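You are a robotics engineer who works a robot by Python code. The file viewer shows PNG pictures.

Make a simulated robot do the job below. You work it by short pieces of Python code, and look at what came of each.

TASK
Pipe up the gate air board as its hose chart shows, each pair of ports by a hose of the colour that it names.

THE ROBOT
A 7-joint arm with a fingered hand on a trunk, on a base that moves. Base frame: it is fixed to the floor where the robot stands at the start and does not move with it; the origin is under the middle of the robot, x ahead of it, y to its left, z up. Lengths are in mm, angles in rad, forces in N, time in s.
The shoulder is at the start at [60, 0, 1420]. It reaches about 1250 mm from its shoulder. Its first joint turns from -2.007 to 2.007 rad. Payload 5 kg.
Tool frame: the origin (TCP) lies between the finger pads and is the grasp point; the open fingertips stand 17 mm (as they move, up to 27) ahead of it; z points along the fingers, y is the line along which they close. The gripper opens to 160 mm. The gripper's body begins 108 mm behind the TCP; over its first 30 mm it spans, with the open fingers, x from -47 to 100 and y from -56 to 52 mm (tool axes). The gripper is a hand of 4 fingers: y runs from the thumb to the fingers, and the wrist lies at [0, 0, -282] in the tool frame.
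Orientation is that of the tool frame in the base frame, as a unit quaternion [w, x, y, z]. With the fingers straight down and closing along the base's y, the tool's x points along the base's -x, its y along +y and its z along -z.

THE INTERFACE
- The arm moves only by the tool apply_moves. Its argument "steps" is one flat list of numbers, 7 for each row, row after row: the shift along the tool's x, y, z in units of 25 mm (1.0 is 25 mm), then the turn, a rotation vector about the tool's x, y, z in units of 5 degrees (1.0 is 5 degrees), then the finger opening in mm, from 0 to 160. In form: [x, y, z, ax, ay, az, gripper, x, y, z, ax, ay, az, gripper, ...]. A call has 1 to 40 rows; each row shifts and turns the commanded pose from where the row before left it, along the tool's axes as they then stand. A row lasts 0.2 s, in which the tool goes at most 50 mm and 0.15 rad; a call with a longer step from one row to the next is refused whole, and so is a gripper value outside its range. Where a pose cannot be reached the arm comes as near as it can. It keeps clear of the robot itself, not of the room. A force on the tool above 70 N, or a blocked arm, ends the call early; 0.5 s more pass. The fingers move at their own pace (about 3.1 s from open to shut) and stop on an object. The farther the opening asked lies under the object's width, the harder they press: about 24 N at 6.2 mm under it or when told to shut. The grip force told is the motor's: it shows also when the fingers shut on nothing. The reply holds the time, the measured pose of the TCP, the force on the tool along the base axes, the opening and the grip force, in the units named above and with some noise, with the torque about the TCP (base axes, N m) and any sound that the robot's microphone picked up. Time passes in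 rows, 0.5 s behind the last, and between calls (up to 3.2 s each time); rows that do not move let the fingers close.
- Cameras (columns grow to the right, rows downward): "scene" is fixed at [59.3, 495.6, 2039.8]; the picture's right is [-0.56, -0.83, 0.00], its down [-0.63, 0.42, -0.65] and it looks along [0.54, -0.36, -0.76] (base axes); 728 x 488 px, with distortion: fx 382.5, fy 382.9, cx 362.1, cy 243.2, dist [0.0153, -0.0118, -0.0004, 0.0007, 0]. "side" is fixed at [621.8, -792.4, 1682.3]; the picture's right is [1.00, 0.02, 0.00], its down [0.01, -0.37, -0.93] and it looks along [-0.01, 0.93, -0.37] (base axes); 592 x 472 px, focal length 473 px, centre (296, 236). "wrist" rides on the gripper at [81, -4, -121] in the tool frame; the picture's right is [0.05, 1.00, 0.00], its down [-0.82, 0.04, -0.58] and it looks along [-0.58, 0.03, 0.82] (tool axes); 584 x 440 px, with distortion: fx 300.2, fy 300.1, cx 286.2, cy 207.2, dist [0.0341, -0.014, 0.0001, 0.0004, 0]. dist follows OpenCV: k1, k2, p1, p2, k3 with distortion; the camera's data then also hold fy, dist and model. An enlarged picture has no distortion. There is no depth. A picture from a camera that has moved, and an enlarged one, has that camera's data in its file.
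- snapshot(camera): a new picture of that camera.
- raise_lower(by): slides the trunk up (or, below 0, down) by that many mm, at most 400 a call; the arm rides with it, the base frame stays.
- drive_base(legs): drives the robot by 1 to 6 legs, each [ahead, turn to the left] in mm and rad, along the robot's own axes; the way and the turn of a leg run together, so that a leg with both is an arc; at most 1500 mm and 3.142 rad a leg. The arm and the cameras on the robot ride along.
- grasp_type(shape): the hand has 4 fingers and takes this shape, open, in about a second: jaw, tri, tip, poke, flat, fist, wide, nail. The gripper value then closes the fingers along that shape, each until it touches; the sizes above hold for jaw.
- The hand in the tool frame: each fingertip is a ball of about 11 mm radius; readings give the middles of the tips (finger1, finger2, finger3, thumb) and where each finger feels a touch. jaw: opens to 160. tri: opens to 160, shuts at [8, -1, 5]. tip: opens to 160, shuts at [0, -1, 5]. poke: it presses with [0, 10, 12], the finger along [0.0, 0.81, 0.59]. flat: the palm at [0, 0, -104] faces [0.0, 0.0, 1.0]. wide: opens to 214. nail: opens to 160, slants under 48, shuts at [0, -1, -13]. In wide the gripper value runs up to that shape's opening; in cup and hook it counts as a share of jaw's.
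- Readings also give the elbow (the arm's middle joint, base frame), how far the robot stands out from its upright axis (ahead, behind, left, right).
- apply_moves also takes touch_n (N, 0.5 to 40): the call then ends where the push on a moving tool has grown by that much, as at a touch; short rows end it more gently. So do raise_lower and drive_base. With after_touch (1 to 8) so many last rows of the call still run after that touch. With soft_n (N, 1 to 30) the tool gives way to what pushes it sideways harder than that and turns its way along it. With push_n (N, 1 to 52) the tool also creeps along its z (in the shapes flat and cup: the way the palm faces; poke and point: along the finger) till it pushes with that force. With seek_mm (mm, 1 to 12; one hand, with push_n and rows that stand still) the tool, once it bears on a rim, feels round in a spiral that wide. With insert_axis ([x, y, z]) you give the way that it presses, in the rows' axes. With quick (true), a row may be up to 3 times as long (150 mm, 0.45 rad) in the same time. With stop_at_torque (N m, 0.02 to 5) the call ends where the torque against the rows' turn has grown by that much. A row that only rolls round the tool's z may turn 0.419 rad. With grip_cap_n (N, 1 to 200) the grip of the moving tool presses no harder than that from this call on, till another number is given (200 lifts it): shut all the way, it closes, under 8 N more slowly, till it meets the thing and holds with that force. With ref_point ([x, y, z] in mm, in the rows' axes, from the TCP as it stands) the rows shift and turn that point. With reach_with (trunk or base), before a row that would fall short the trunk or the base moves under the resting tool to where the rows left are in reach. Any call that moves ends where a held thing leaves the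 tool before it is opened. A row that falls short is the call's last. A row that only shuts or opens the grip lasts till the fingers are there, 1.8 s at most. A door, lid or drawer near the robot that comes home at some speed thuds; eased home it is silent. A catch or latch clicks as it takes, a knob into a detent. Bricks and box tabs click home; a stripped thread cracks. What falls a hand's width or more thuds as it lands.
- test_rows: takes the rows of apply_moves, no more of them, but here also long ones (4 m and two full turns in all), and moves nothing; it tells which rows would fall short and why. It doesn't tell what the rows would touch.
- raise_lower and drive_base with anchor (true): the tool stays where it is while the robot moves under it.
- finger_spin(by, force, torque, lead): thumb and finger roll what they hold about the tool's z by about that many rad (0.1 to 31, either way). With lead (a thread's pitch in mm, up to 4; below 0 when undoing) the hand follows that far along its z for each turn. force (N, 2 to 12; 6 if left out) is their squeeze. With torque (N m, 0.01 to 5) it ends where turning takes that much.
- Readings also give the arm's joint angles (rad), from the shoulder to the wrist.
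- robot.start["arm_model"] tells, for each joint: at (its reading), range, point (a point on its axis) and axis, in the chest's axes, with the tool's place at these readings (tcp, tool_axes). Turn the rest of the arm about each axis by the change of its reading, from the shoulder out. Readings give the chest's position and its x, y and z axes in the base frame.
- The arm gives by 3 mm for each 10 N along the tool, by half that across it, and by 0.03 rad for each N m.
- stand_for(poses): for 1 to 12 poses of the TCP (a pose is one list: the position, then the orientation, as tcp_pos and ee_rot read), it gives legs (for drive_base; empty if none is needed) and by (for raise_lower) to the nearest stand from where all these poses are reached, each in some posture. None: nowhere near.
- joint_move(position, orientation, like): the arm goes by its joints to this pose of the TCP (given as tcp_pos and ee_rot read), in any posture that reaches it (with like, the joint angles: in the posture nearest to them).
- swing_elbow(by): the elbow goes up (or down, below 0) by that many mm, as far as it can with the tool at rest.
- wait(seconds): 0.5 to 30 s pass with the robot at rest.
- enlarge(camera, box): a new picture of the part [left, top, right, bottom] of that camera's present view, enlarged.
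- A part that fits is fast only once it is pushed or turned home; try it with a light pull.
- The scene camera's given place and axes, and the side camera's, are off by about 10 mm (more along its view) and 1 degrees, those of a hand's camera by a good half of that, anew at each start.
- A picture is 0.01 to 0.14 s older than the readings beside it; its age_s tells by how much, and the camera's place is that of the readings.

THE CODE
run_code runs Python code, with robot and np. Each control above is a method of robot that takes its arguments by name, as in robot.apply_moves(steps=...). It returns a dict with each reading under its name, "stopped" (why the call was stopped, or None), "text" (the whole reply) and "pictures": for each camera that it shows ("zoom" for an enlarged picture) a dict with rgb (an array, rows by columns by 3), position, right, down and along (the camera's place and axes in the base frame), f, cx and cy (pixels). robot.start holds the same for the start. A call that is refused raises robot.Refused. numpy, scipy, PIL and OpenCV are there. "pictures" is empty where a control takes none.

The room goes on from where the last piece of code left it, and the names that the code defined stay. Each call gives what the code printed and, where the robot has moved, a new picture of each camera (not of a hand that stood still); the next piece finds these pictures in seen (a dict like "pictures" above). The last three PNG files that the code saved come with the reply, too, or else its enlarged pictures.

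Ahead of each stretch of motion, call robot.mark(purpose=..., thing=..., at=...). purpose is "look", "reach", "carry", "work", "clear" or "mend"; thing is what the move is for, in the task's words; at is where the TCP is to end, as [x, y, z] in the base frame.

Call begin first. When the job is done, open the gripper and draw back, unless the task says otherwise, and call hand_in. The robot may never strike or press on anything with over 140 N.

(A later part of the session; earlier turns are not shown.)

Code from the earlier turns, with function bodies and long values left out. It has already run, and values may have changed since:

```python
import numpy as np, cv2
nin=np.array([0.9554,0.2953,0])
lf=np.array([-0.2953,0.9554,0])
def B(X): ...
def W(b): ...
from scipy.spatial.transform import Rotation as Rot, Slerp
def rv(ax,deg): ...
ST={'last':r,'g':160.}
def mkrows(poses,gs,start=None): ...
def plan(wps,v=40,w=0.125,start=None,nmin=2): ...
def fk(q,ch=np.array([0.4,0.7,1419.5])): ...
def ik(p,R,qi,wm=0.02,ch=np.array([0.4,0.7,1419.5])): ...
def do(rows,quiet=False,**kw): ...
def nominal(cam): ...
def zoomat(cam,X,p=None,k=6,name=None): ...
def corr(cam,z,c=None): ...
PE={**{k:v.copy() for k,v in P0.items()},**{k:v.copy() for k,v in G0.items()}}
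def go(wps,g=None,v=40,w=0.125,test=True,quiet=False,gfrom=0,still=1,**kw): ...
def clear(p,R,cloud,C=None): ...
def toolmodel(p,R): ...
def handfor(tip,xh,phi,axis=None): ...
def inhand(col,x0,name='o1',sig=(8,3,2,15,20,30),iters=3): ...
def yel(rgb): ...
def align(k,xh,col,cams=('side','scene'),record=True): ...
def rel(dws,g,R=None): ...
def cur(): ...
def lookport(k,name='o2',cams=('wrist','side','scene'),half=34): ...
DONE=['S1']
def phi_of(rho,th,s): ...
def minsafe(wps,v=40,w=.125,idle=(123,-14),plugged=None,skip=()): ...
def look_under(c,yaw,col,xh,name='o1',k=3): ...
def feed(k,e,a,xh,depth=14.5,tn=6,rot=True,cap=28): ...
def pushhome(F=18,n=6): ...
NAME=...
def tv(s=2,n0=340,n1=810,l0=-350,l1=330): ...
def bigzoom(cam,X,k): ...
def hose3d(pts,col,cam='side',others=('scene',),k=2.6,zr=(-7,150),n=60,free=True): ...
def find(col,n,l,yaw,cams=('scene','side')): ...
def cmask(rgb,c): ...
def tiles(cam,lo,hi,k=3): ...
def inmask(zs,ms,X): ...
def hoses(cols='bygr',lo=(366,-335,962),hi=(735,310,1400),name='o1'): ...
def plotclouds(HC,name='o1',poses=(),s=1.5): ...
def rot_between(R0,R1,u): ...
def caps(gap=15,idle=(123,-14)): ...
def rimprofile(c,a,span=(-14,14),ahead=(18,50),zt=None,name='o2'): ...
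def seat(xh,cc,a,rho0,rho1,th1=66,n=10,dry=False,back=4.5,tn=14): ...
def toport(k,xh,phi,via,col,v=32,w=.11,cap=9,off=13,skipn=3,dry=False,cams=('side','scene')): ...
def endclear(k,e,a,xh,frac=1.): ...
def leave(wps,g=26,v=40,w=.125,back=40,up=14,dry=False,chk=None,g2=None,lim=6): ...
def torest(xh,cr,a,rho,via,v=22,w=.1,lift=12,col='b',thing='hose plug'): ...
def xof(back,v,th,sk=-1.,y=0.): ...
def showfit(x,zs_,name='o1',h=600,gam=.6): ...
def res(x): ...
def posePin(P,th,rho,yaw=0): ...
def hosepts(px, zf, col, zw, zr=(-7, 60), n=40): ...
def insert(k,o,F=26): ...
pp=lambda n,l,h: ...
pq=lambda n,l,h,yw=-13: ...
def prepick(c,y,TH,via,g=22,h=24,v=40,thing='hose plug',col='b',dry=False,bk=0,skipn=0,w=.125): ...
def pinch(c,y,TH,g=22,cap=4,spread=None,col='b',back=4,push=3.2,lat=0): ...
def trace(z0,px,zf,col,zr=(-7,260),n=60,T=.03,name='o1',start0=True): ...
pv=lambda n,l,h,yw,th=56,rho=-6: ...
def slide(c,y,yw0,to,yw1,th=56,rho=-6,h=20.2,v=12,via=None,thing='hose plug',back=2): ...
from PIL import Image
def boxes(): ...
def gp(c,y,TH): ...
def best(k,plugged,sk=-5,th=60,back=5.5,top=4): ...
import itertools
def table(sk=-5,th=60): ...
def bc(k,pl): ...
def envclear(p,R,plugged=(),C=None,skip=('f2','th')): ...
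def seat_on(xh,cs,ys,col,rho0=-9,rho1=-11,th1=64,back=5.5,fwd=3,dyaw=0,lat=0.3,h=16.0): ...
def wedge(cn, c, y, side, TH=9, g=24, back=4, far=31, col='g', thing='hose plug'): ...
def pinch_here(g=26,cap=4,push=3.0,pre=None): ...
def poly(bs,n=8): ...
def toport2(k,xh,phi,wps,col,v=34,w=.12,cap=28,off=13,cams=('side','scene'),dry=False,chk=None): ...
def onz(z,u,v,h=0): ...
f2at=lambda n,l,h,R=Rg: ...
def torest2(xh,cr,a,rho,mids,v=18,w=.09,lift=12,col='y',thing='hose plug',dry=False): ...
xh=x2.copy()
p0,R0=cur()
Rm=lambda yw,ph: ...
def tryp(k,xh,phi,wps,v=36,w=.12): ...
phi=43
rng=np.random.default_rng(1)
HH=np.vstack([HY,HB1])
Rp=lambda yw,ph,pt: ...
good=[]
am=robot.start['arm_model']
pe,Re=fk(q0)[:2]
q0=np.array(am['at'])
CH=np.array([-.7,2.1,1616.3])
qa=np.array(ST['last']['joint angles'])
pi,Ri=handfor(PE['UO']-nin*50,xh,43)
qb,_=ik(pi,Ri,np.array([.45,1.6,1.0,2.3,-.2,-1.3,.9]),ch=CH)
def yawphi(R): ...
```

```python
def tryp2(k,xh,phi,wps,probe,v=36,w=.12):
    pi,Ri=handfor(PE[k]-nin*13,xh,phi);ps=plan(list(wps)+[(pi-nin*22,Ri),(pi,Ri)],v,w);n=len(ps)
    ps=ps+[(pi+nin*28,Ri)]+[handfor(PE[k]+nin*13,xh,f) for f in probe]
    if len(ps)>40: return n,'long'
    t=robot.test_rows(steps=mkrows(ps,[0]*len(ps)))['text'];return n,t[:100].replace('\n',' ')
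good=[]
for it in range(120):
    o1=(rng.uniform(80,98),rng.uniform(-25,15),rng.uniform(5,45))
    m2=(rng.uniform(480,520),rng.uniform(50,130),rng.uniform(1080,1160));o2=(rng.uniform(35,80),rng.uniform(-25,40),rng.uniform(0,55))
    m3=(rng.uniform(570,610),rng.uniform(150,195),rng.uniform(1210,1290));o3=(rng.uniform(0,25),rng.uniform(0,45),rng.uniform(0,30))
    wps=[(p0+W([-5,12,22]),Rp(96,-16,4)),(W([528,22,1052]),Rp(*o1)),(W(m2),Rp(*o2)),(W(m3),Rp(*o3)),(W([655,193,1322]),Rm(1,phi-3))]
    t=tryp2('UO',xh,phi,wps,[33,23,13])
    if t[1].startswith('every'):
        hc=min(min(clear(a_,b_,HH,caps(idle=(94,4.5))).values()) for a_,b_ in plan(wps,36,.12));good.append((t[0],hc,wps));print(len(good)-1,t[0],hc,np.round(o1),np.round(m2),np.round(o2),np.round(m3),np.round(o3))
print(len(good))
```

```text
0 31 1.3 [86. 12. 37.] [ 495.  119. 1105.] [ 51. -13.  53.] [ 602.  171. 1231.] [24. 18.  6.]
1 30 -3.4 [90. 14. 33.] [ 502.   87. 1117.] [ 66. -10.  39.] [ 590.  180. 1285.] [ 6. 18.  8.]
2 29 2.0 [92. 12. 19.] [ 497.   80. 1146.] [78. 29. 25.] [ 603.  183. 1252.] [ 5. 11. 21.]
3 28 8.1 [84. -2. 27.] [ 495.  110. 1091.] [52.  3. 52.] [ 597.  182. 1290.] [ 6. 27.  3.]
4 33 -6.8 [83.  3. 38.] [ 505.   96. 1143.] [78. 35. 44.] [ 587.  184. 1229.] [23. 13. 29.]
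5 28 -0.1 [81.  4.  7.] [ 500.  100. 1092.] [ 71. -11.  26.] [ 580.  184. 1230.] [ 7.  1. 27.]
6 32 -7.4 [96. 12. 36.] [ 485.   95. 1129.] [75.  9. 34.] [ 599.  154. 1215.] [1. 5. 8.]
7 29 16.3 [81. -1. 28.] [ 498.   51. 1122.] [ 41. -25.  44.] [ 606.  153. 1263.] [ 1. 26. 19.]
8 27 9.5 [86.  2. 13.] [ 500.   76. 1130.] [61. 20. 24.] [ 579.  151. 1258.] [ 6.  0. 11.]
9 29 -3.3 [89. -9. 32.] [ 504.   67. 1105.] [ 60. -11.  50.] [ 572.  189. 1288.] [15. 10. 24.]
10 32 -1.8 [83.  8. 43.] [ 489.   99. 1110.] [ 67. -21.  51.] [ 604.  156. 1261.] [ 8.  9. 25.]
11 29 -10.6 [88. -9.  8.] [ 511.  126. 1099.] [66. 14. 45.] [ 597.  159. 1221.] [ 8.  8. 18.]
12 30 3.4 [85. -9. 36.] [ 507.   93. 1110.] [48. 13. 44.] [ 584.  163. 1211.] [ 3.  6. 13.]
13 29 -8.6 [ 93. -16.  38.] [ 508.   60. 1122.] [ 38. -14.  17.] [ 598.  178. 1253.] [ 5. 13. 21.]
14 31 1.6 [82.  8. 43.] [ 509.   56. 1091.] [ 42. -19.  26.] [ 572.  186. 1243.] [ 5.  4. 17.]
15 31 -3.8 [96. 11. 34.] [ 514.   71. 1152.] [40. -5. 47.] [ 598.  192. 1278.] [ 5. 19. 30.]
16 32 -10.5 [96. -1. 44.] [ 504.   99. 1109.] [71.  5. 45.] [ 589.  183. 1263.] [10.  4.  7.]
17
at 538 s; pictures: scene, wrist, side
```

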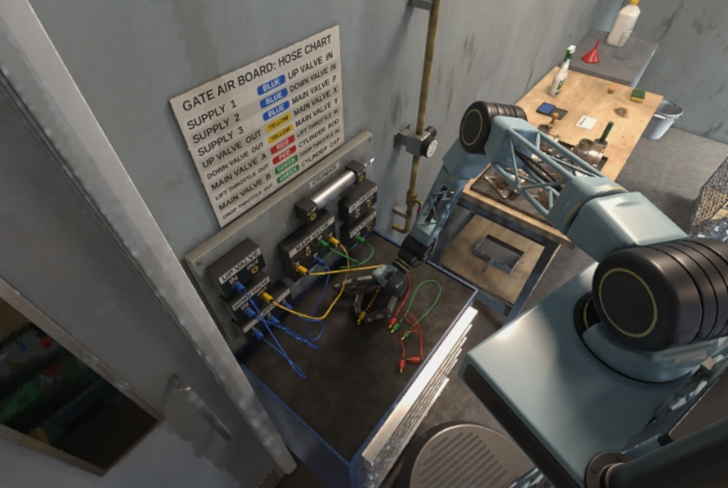

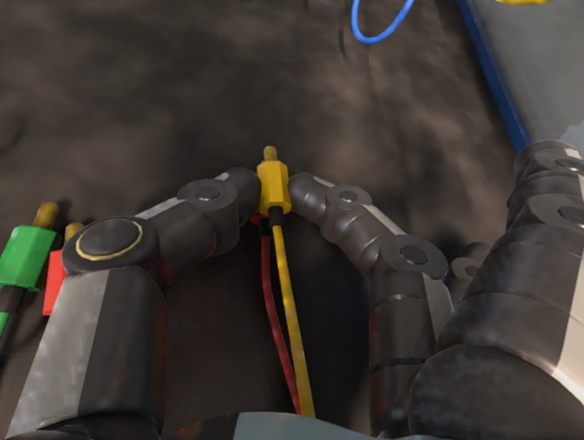

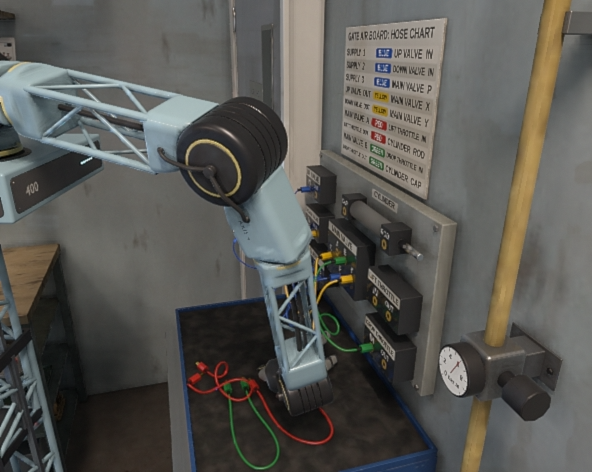

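```python
o=toport2('UO',xh,phi,good[8][2],'y',v=36)
```

```text
27 min 2 (18.6, 'f3/tray') [4.9, 12.1, 18.6, 23.6, 29.8, 39.7, 52.9, 68.0, 83.4, 99.2, 107.8, 103.7, 102.5, 96.8, 90.0, 86.6, 86.7, 90.0, 94.0, 88.0, 82.5, 77.4, 69.8, 53.9, 39.3, 31.6, 26.1]
stopped: None | B [ 698.1  177.2 1334.6]
{'time': 545.4, 'tcp_pos': [613.7, 376.9, 1334.6], 'ft_force': [1.0, -0.3, -0.5], 'wrist_torque': [0.02, 0.02, -0.06], 'width': 8.3, 'grasp_force': 11.5, 'fingertips': [[30.6, 94.2, 5.3], [-0.8, 14.3, 6.4], [-30.5, 93.2, 5.2], [0.0, -13.7, 3.2]], 'joint angles': [0.613, 1.85, 1.23, 2.367, -0.072, -1.168, 0.967], 'elbow': [472.4, -242.2, 1459.9]}
['touch: [-, [0.1, 7.9, 5.1], -, [-0.1, -6.8, 4.6]]', "joints allow a turn about the tool's z of: [0.0, -6.283]", 'stops so far: 1, the hardest at 77 N']
err [  3.2 -16.2   7.3] [ 1.85  0.46 -0.84]
in hand [ 0.3  0.5  7.1 61.  -6.3 14.3] fit 40 tip [ 728.5  177.2 1332. ] pitch 0.4 yaw -1.9
wrist ring off [-0.1  1.6] q 0.45; side ring off [-0.  -0.1] q 0.3; scene ring off [-0.1 -0. ] q 0.69; side depth -1.0 score 0.62 lever 0.27; scene depth -1.8 score 0.05 lever 0.79; 
port - tip [11.2 19.9 -8.2] depth shift -1.4
at 545 s; pictures: scene, wrist, side, o1.png, o2.png
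```

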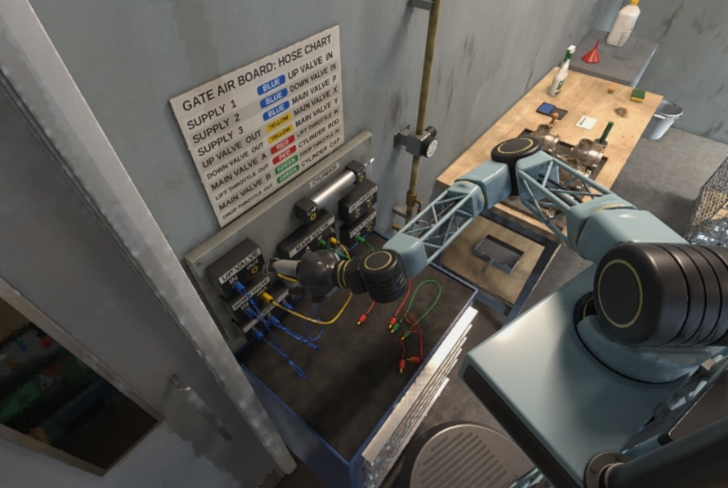

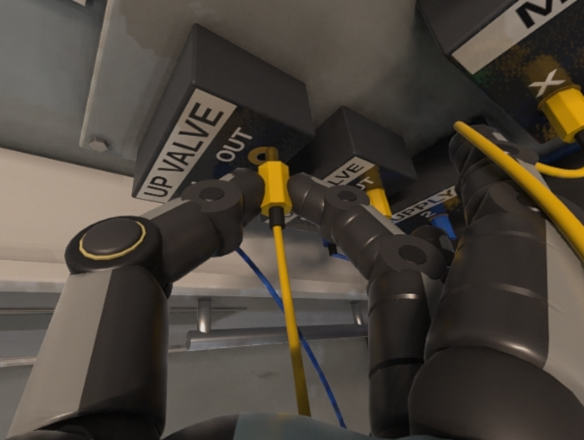

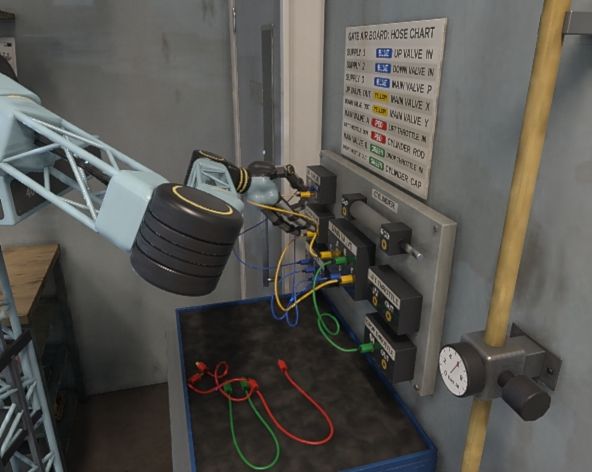

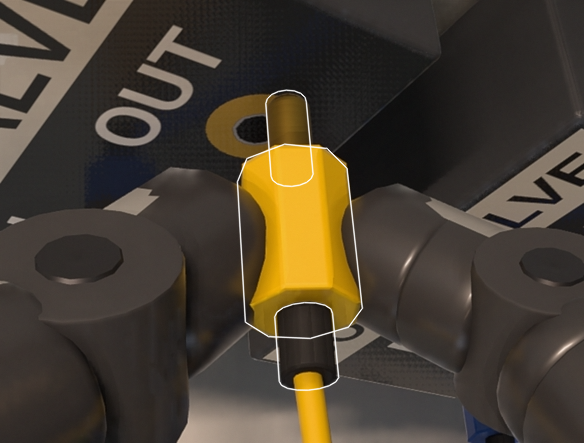

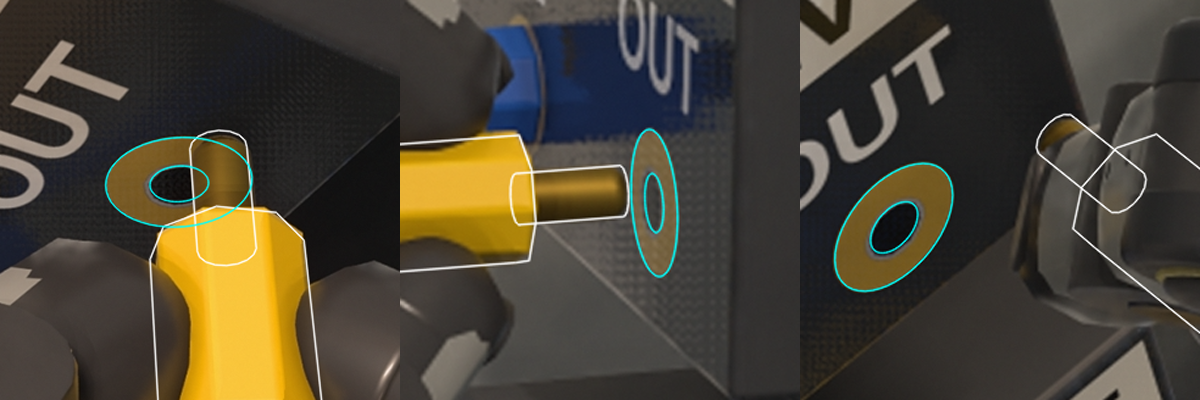

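```python
xh,e,a=o;p,R=cur();c_,a_,_,_=toolmodel(p,R)(xh);tip=c_+a_*25.7
ax=np.cross(a,nin);Q=Rot.from_rotvec(ax).as_matrix()
pe=tip+W([e[0]-10,e[1],e[2]])+Q@(p-tip)
robot.mark(purpose='carry',thing='yellow hose to '+NAME['UO'],at=[float(x) for x in pe])
r=go([(pe,Q@R)],g=0,v=12)
xh=inhand('y',xh,sig=(4,2,3,10,8,30));e,a,dx=align('UO',xh,'y');o=(xh,e,a);endclear('UO',e,a,xh);
```

```text
stopped: None | B [ 699.8  196.3 1327.7]
{'time': 546.5, 'tcp_pos': [609.7, 395.6, 1327.7], 'ft_force': [-0.4, -0.7, -0.4], 'wrist_torque': [-0.05, 0.03, -0.02], 'width': 8.3, 'grasp_force': 10.7, 'fingertips': [[30.0, 95.0, 4.0], [-0.8, 14.3, 6.4], [-29.2, 93.8, 6.1], [0.0, -13.7, 3.2]], 'joint angles': [0.583, 1.859, 1.227, 2.344, -0.077, -1.15, 0.965], 'elbow': [478.6, -227.4, 1456.5]}
['touch: [-, [-0.6, 8.6, 4.3], -, [0.5, -7.0, 4.6]]', "joints allow a turn about the tool's z of: [0.0, -6.283]", 'stops so far: 1, the hardest at 77 N']
err [2.1 1.2 1.2] [ 0.22 -0.2  -0.29]
in hand [ 1.   0.4  6.5 57.3 -6.7 17.9] fit 50 tip [ 729.4  196.  1325.8] pitch 2.6 yaw -3.1
wrist ring off [-0.5  3.2] q 0.64; side ring off [ 0.  -0.1] q 0.3; scene ring off [-0.1 -0. ] q 0.65; side depth 0.4 score 0.6 lever 0.27; scene depth -5.0 score 0.04 lever 0.81; 
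port - tip [ 7.7  0.7 -1.1] depth shift 0.6
{'f2': (6.7, 'up'), 'th': (2.0, 'up'), 'f1': (22.6, 'main'), 'f3': (18.7, 'DO'), 'cam': (93.9, 'cap'), 'palm': (90.1, 'up')}
at 547 s; pictures: scene, wrist, side, o1.png, o2.png
```

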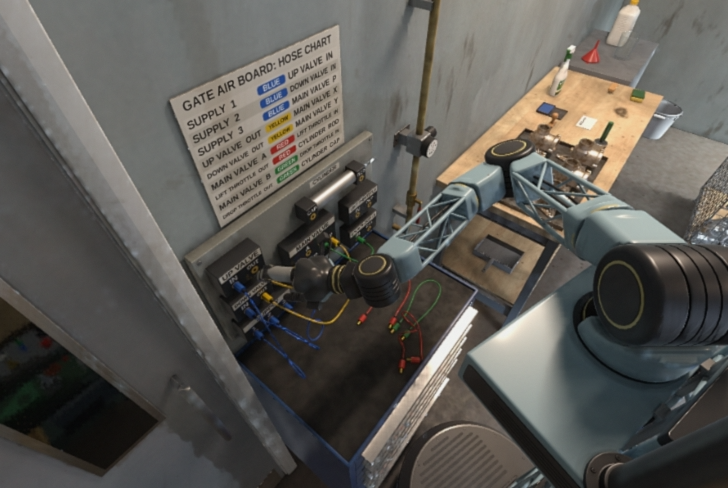

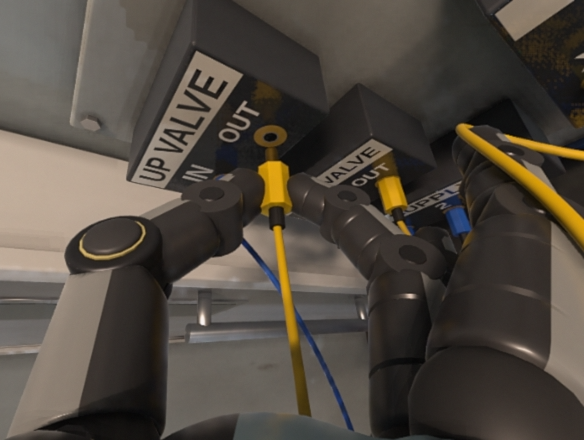

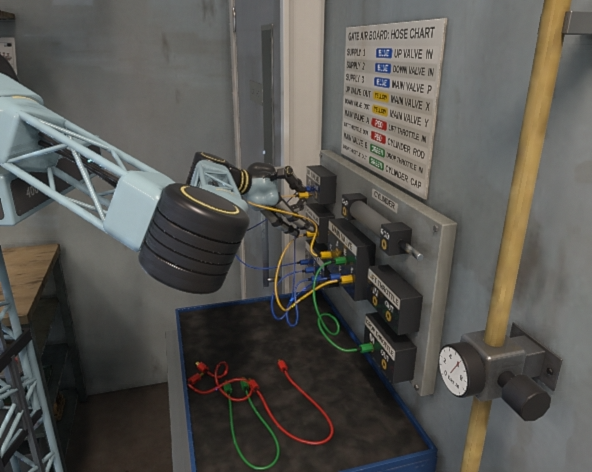

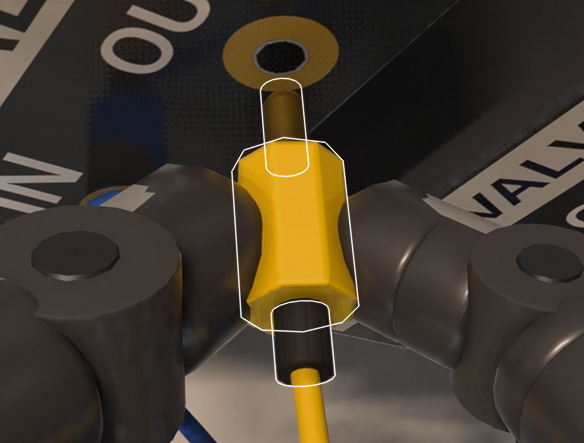

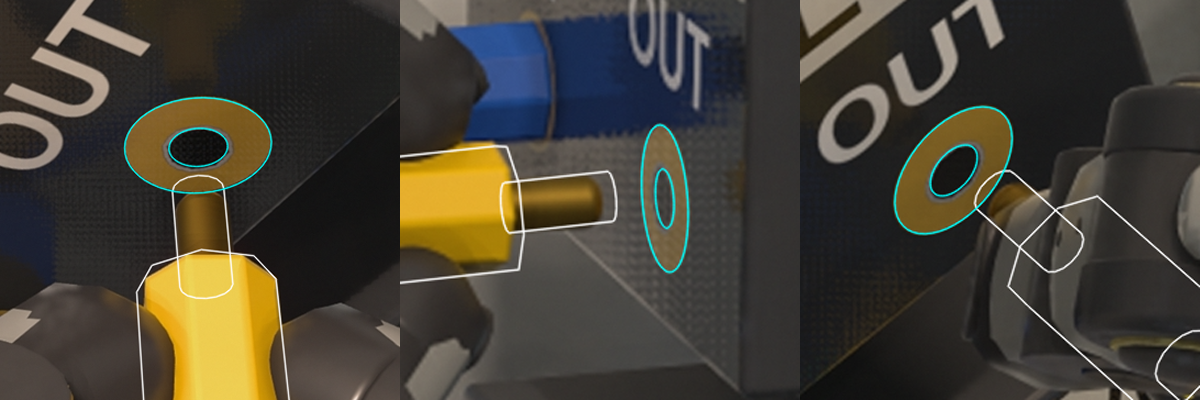

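```python
xh=np.array([.3,.5,7.1,61,-6.3,14.3]);e,a,dx=align('UO',xh,'y',cams=('side',));o=(xh,e,a);endclear('UO',e,a,xh);lookport('UO',name='o3')
```

```text
wrist ring off [-0.5  3.2] q 0.65; side ring off [ 0.  -0.1] q 0.3; side depth -2.6 score 0.62 lever 0.27; 
port - tip [ 8.9  0.4 -0.6] depth shift -1.8
{'f2': (5.2, 'up'), 'th': (0.9, 'up'), 'f1': (23.2, 'main'), 'f3': (14.7, 'DO'), 'cam': (101.9, 'cap'), 'palm': (92.7, 'up')}
at 547 s; pictures: o2.png, o3.png
```

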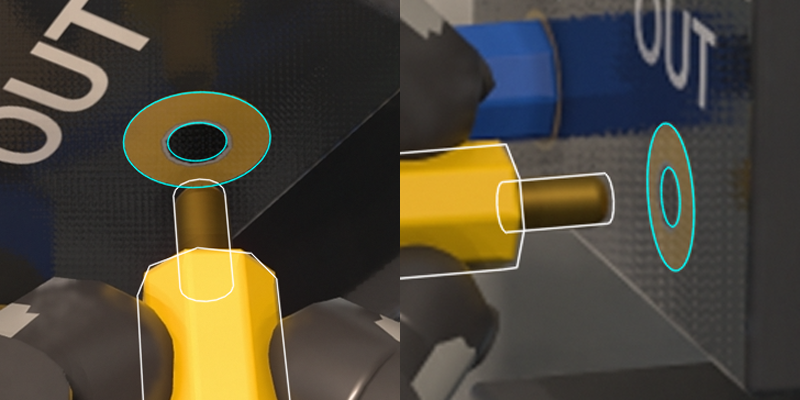

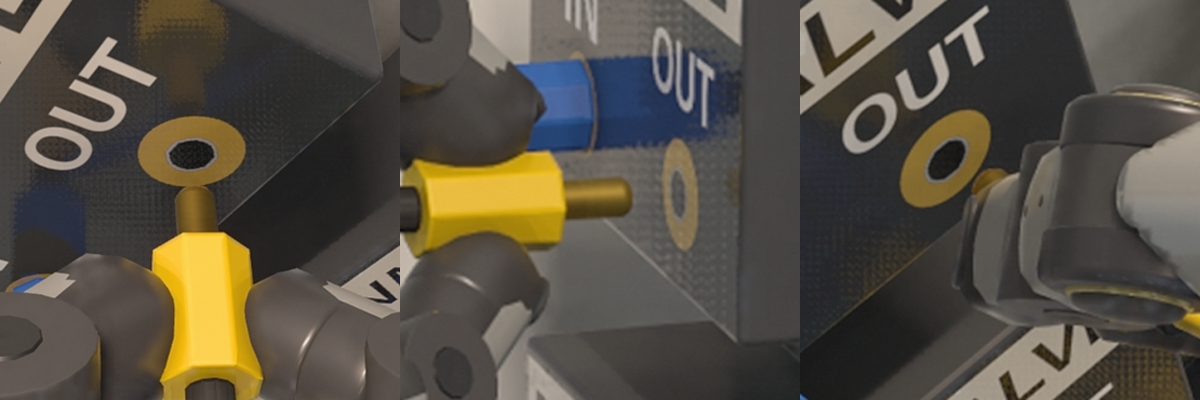

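```python
r=insert('UO',o)
```

```text
{'f2': (5.2, 'up'), 'th': (0.9, 'up'), 'f1': (23.2, 'main'), 'f3': (14.7, 'DO'), 'cam': (101.9, 'cap'), 'palm': (92.7, 'up')}
stopped: stopped in row 11: the force on the tool changed by as much as was asked; the commanded pose now lies on the row's line, as far along as the tool got | B [ 715.9  196.1 1326.8]
{'time': 549.5, 'tcp_pos': [625.1, 400.2, 1326.8], 'ft_force': [-0.8, 0.5, -0.9], 'wrist_torque': [0.01, 0.06, -0.09], 'width': 7.4, 'grasp_force': 24.5, 'fingertips': [[30.5, 98.2, 2.4], [-0.8, 14.3, 6.4], [-30.6, 95.2, 5.3], [0.5, -12.9, 3.6]], 'joint angles': [0.578, 1.847, 1.244, 2.306, -0.051, -1.105, 0.969], 'elbow': [480.5, -227.3, 1462.9]}
['touch: [-, [0.7, 8.7, 4.4], -, [0.1, -7.8, 4.3]]', "joints allow a turn about the tool's z of: [0.0, -6.283]", 'stops so far: 1, the hardest at 77 N', "stopped in row 11: the force on the tool changed by as much as was asked; the commanded pose now lies on the row's line, as far along as the tool got"]
stem in by 9.4
stopped: None | B [ 719.7  198.1 1327.3]
{'time': 550.8, 'tcp_pos': [628.1, 403.3, 1327.3], 'ft_force': [-23.2, -7.0, -2.7], 'wrist_torque': [-0.02, 0.07, 0.01], 'width': 8.1, 'grasp_force': 23.6, 'fingertips': [[30.5, 98.2, 2.4], [-0.2, 14.5, 5.8], [-30.3, 94.3, 5.1], [0.1, -11.8, 1.8]], 'joint angles': [0.574, 1.841, 1.25, 2.29, -0.04, -1.086, 0.969], 'elbow': [485.1, -226.4, 1467.5]}
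['mean force: [-14.26, -4.68, -2.1]', 'touch: [-, [0.2, 9.7, 5.0], -, [3.2, -8.5, 8.0]]', "joints allow a turn about the tool's z of: [0.0, -6.283]", 'stops so far: 1, the hardest at 77 N']
['S1', 'S2', 'DI', 'UI', 'P', 'S3', 'Y', 'DO', 'B', 'TI', 'X']
at 551 s; pictures: scene, wrist, side, o2.png
```

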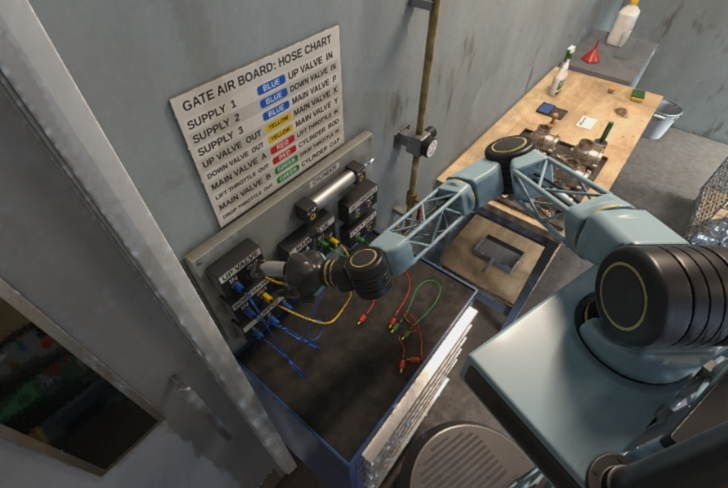

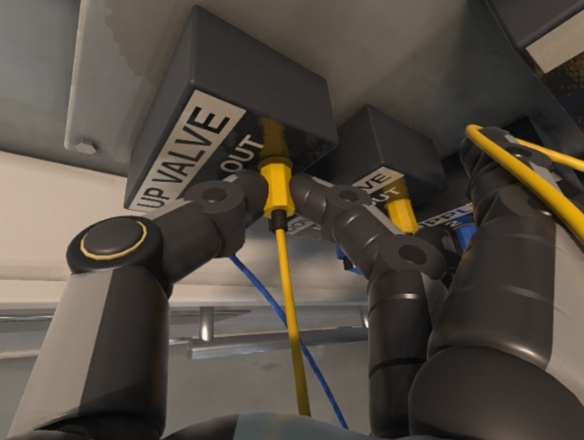

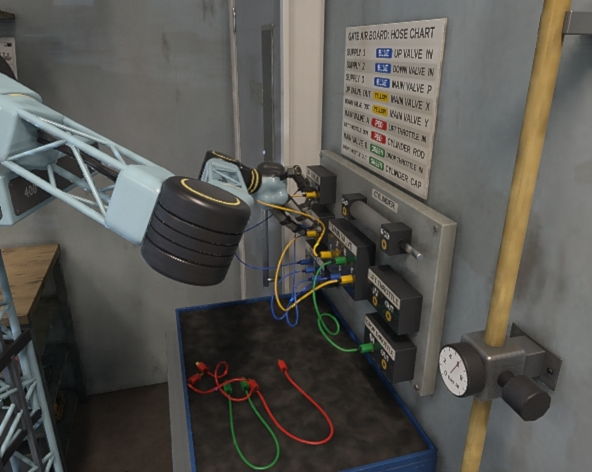

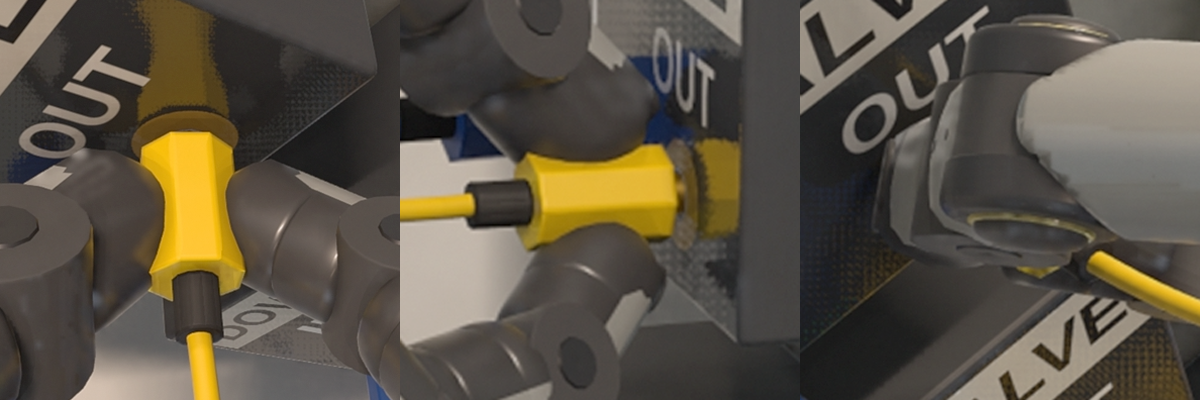

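```python
p,R=cur();F=-np.array(ST['last']['ft_force'])@nin
robot.mark(purpose='mend',thing='yellow hose plug in UP VALVE OUT: grip it farther back',at=[float(x) for x in p-nin*4.7])
r=do(rel([[-F*.4,0,0],[0,0,0],[-F*.15-2.5,0,0],[0,0,0]],[0,17,17,17],R),grip_cap_n=6);lookport('UO')
```

```text
stopped: None | B [ 716.3  194.6 1327.3]
{'time': 552.5, 'tcp_pos': [626.0, 398.9, 1327.3], 'ft_force': [0.3, -0.1, 0.7], 'wrist_torque': [-0.04, -0.05, 0.03], 'width': 19.2, 'grasp_force': 0.0, 'fingertips': [[30.5, 127.6, -18.3], [0.0, 18.8, 5.9], [-29.8, 123.3, -14.7], [-0.5, -25.0, 5.4]], 'joint angles': [0.578, 1.843, 1.243, 2.307, -0.049, -1.107, 0.969], 'elbow': [480.9, -225.3, 1465.8]}
["joints allow a turn about the tool's z of: [0.0, -6.283]", 'stops so far: 1, the hardest at 77 N']
at 552 s; pictures: scene, wrist, side, o2.png
```

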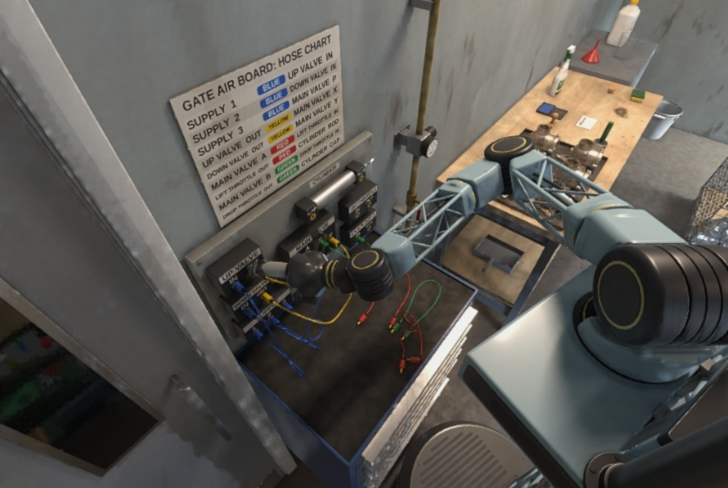

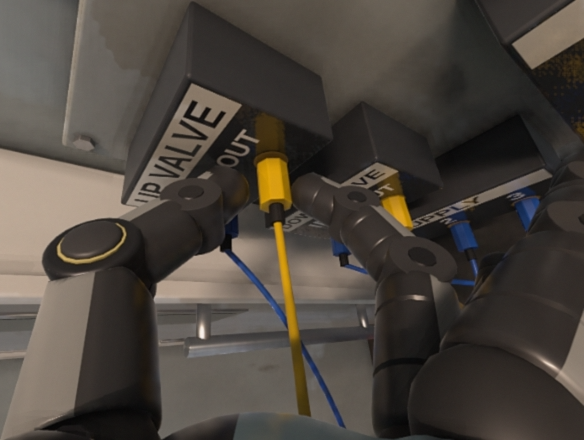

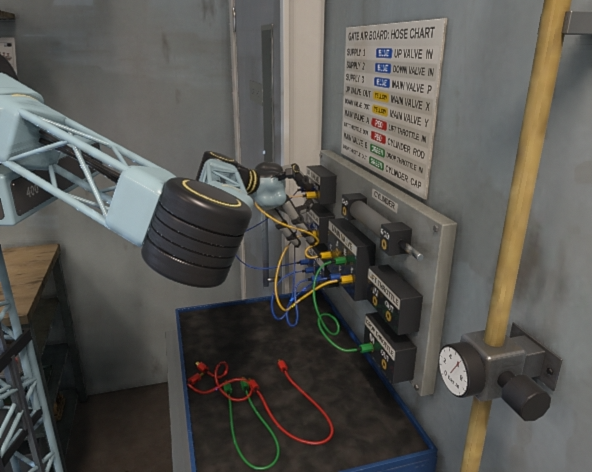

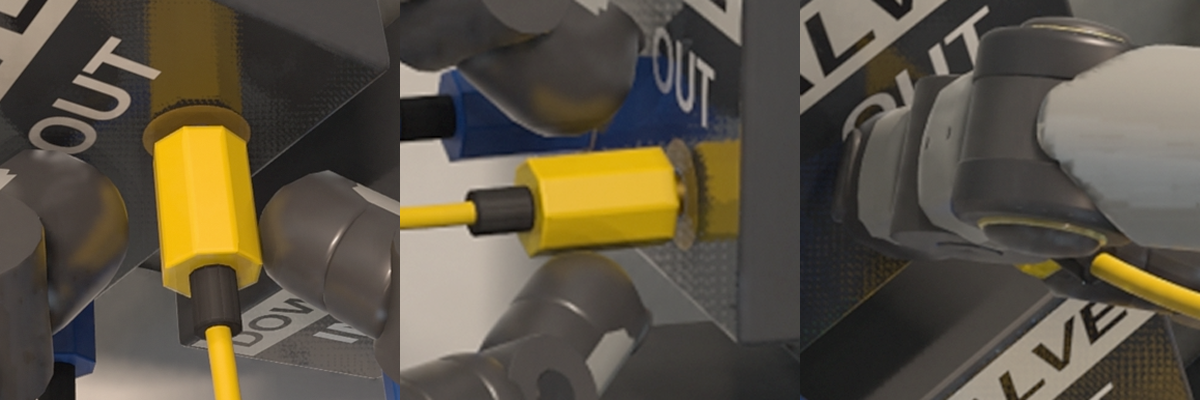

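```python
p,R=cur()
robot.mark(purpose='work',thing='push the hose plug into '+NAME['UO'],at=[float(x) for x in p+nin*4])
r=do(rel([[-1.2,.5,0],[0,0,0],[0,0,0],[0,0,0]],[17,0,0,0],R),grip_cap_n=28)
if r['width']>5:
    r=pushhome(F=26,n=7)
    if 'snap' in r['text']: DONE.append('UO')
lookport('UO');print(DONE)
```

```text
stopped: None | B [ 716.3  195.4 1326.9]
{'time': 554.4, 'tcp_pos': [625.7, 399.7, 1326.9], 'ft_force': [1.2, 1.1, -0.5], 'wrist_torque': [0.04, -0.01, 0.04], 'width': 10.2, 'grasp_force': 24.8, 'fingertips': [[30.4, 102.2, 1.8], [0.8, 16.0, 5.9], [-30.7, 100.6, 1.5], [0.2, -17.0, 4.2]], 'joint angles': [0.578, 1.845, 1.243, 2.307, -0.051, -1.108, 0.969], 'elbow': [480.9, -225.3, 1465.8]}
['mean force: [1.18, 1.64, -0.06]', 'touch: [-, [0.0, 8.7, 5.1], -, [0.0, -7.6, 5.0]]', "joints allow a turn about the tool's z of: [0.0, -6.283]", 'stops so far: 1, the hardest at 77 N']
stopped: None | B [ 719.9  197.8 1327.5]
{'time': 556.0, 'tcp_pos': [628.4, 403.0, 1327.5], 'ft_force': [-23.1, -7.8, 0.6], 'wrist_torque': [-0.02, -0.07, 0.09], 'width': 11.7, 'grasp_force': 23.8, 'fingertips': [[29.5, 94.3, 5.3], [-0.1, 15.8, 6.4], [-29.5, 93.5, 5.3], [-0.1, -14.3, 2.3]], 'joint angles': [0.574, 1.838, 1.246, 2.292, -0.04, -1.084, 0.969], 'elbow': [484.8, -227.1, 1469.0]}
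['mean force: [-15.94, -5.18, 0.17]', 'touch: [-, [-0.2, 10.2, 5.3], -, [3.5, -11.0, 9.8]]', "joints allow a turn about the tool's z of: [0.0, -6.283]", 'heard: snap', 'stops so far: 1, the hardest at 77 N']
['S1', 'S2', 'DI', 'UI', 'P', 'S3', 'Y', 'DO', 'B', 'TI', 'X', 'UO']
at 556 s; pictures: scene, wrist, side, o2.png
```

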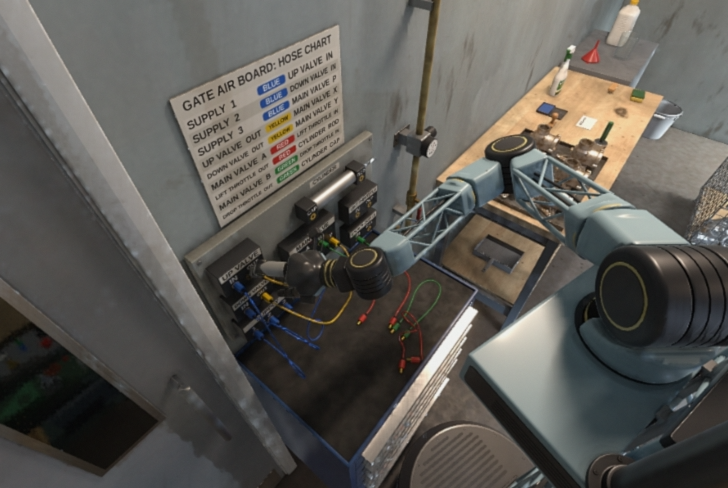

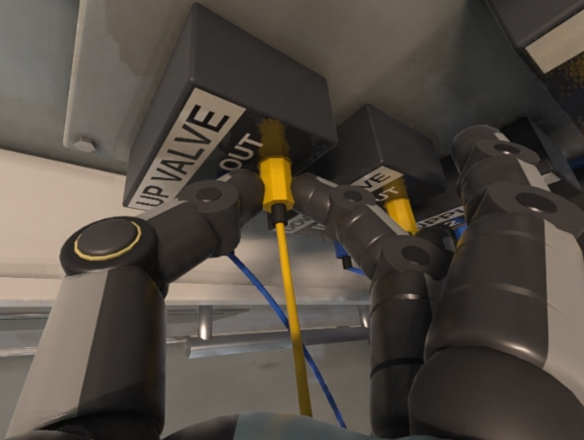

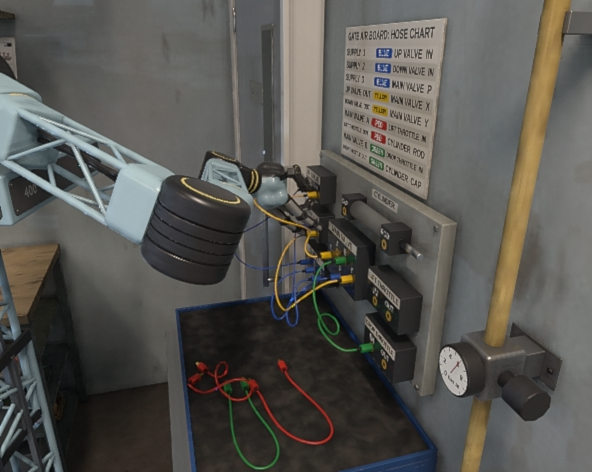

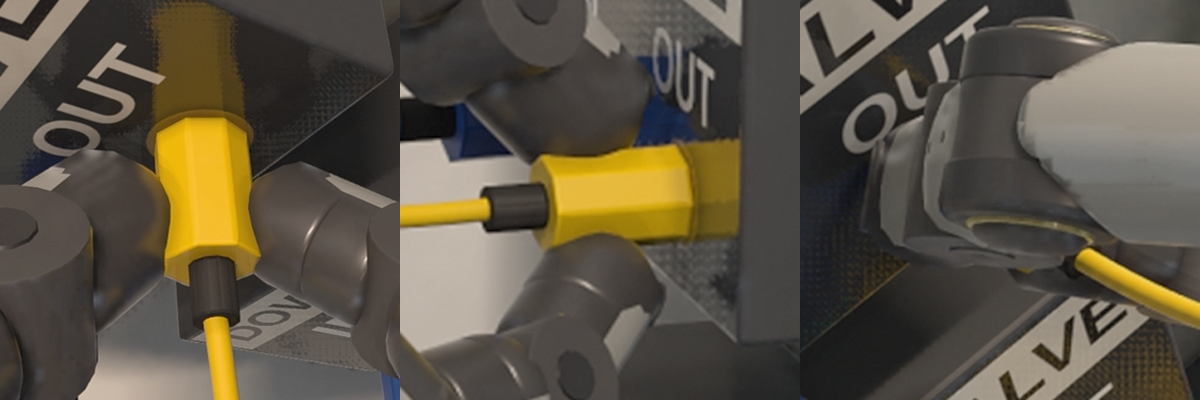

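```python
z1=corr('side',zoomat('side',W([640,120,1270]),corr('side',nominal('side')),k=4));Image.fromarray(z1['rgb']).save('o3.png')
tv(s=3,n0=345,n1=660,l0=-320,l1=110)
```

```text
at 556 s; pictures: o3.png, o1.png, o2.png
```

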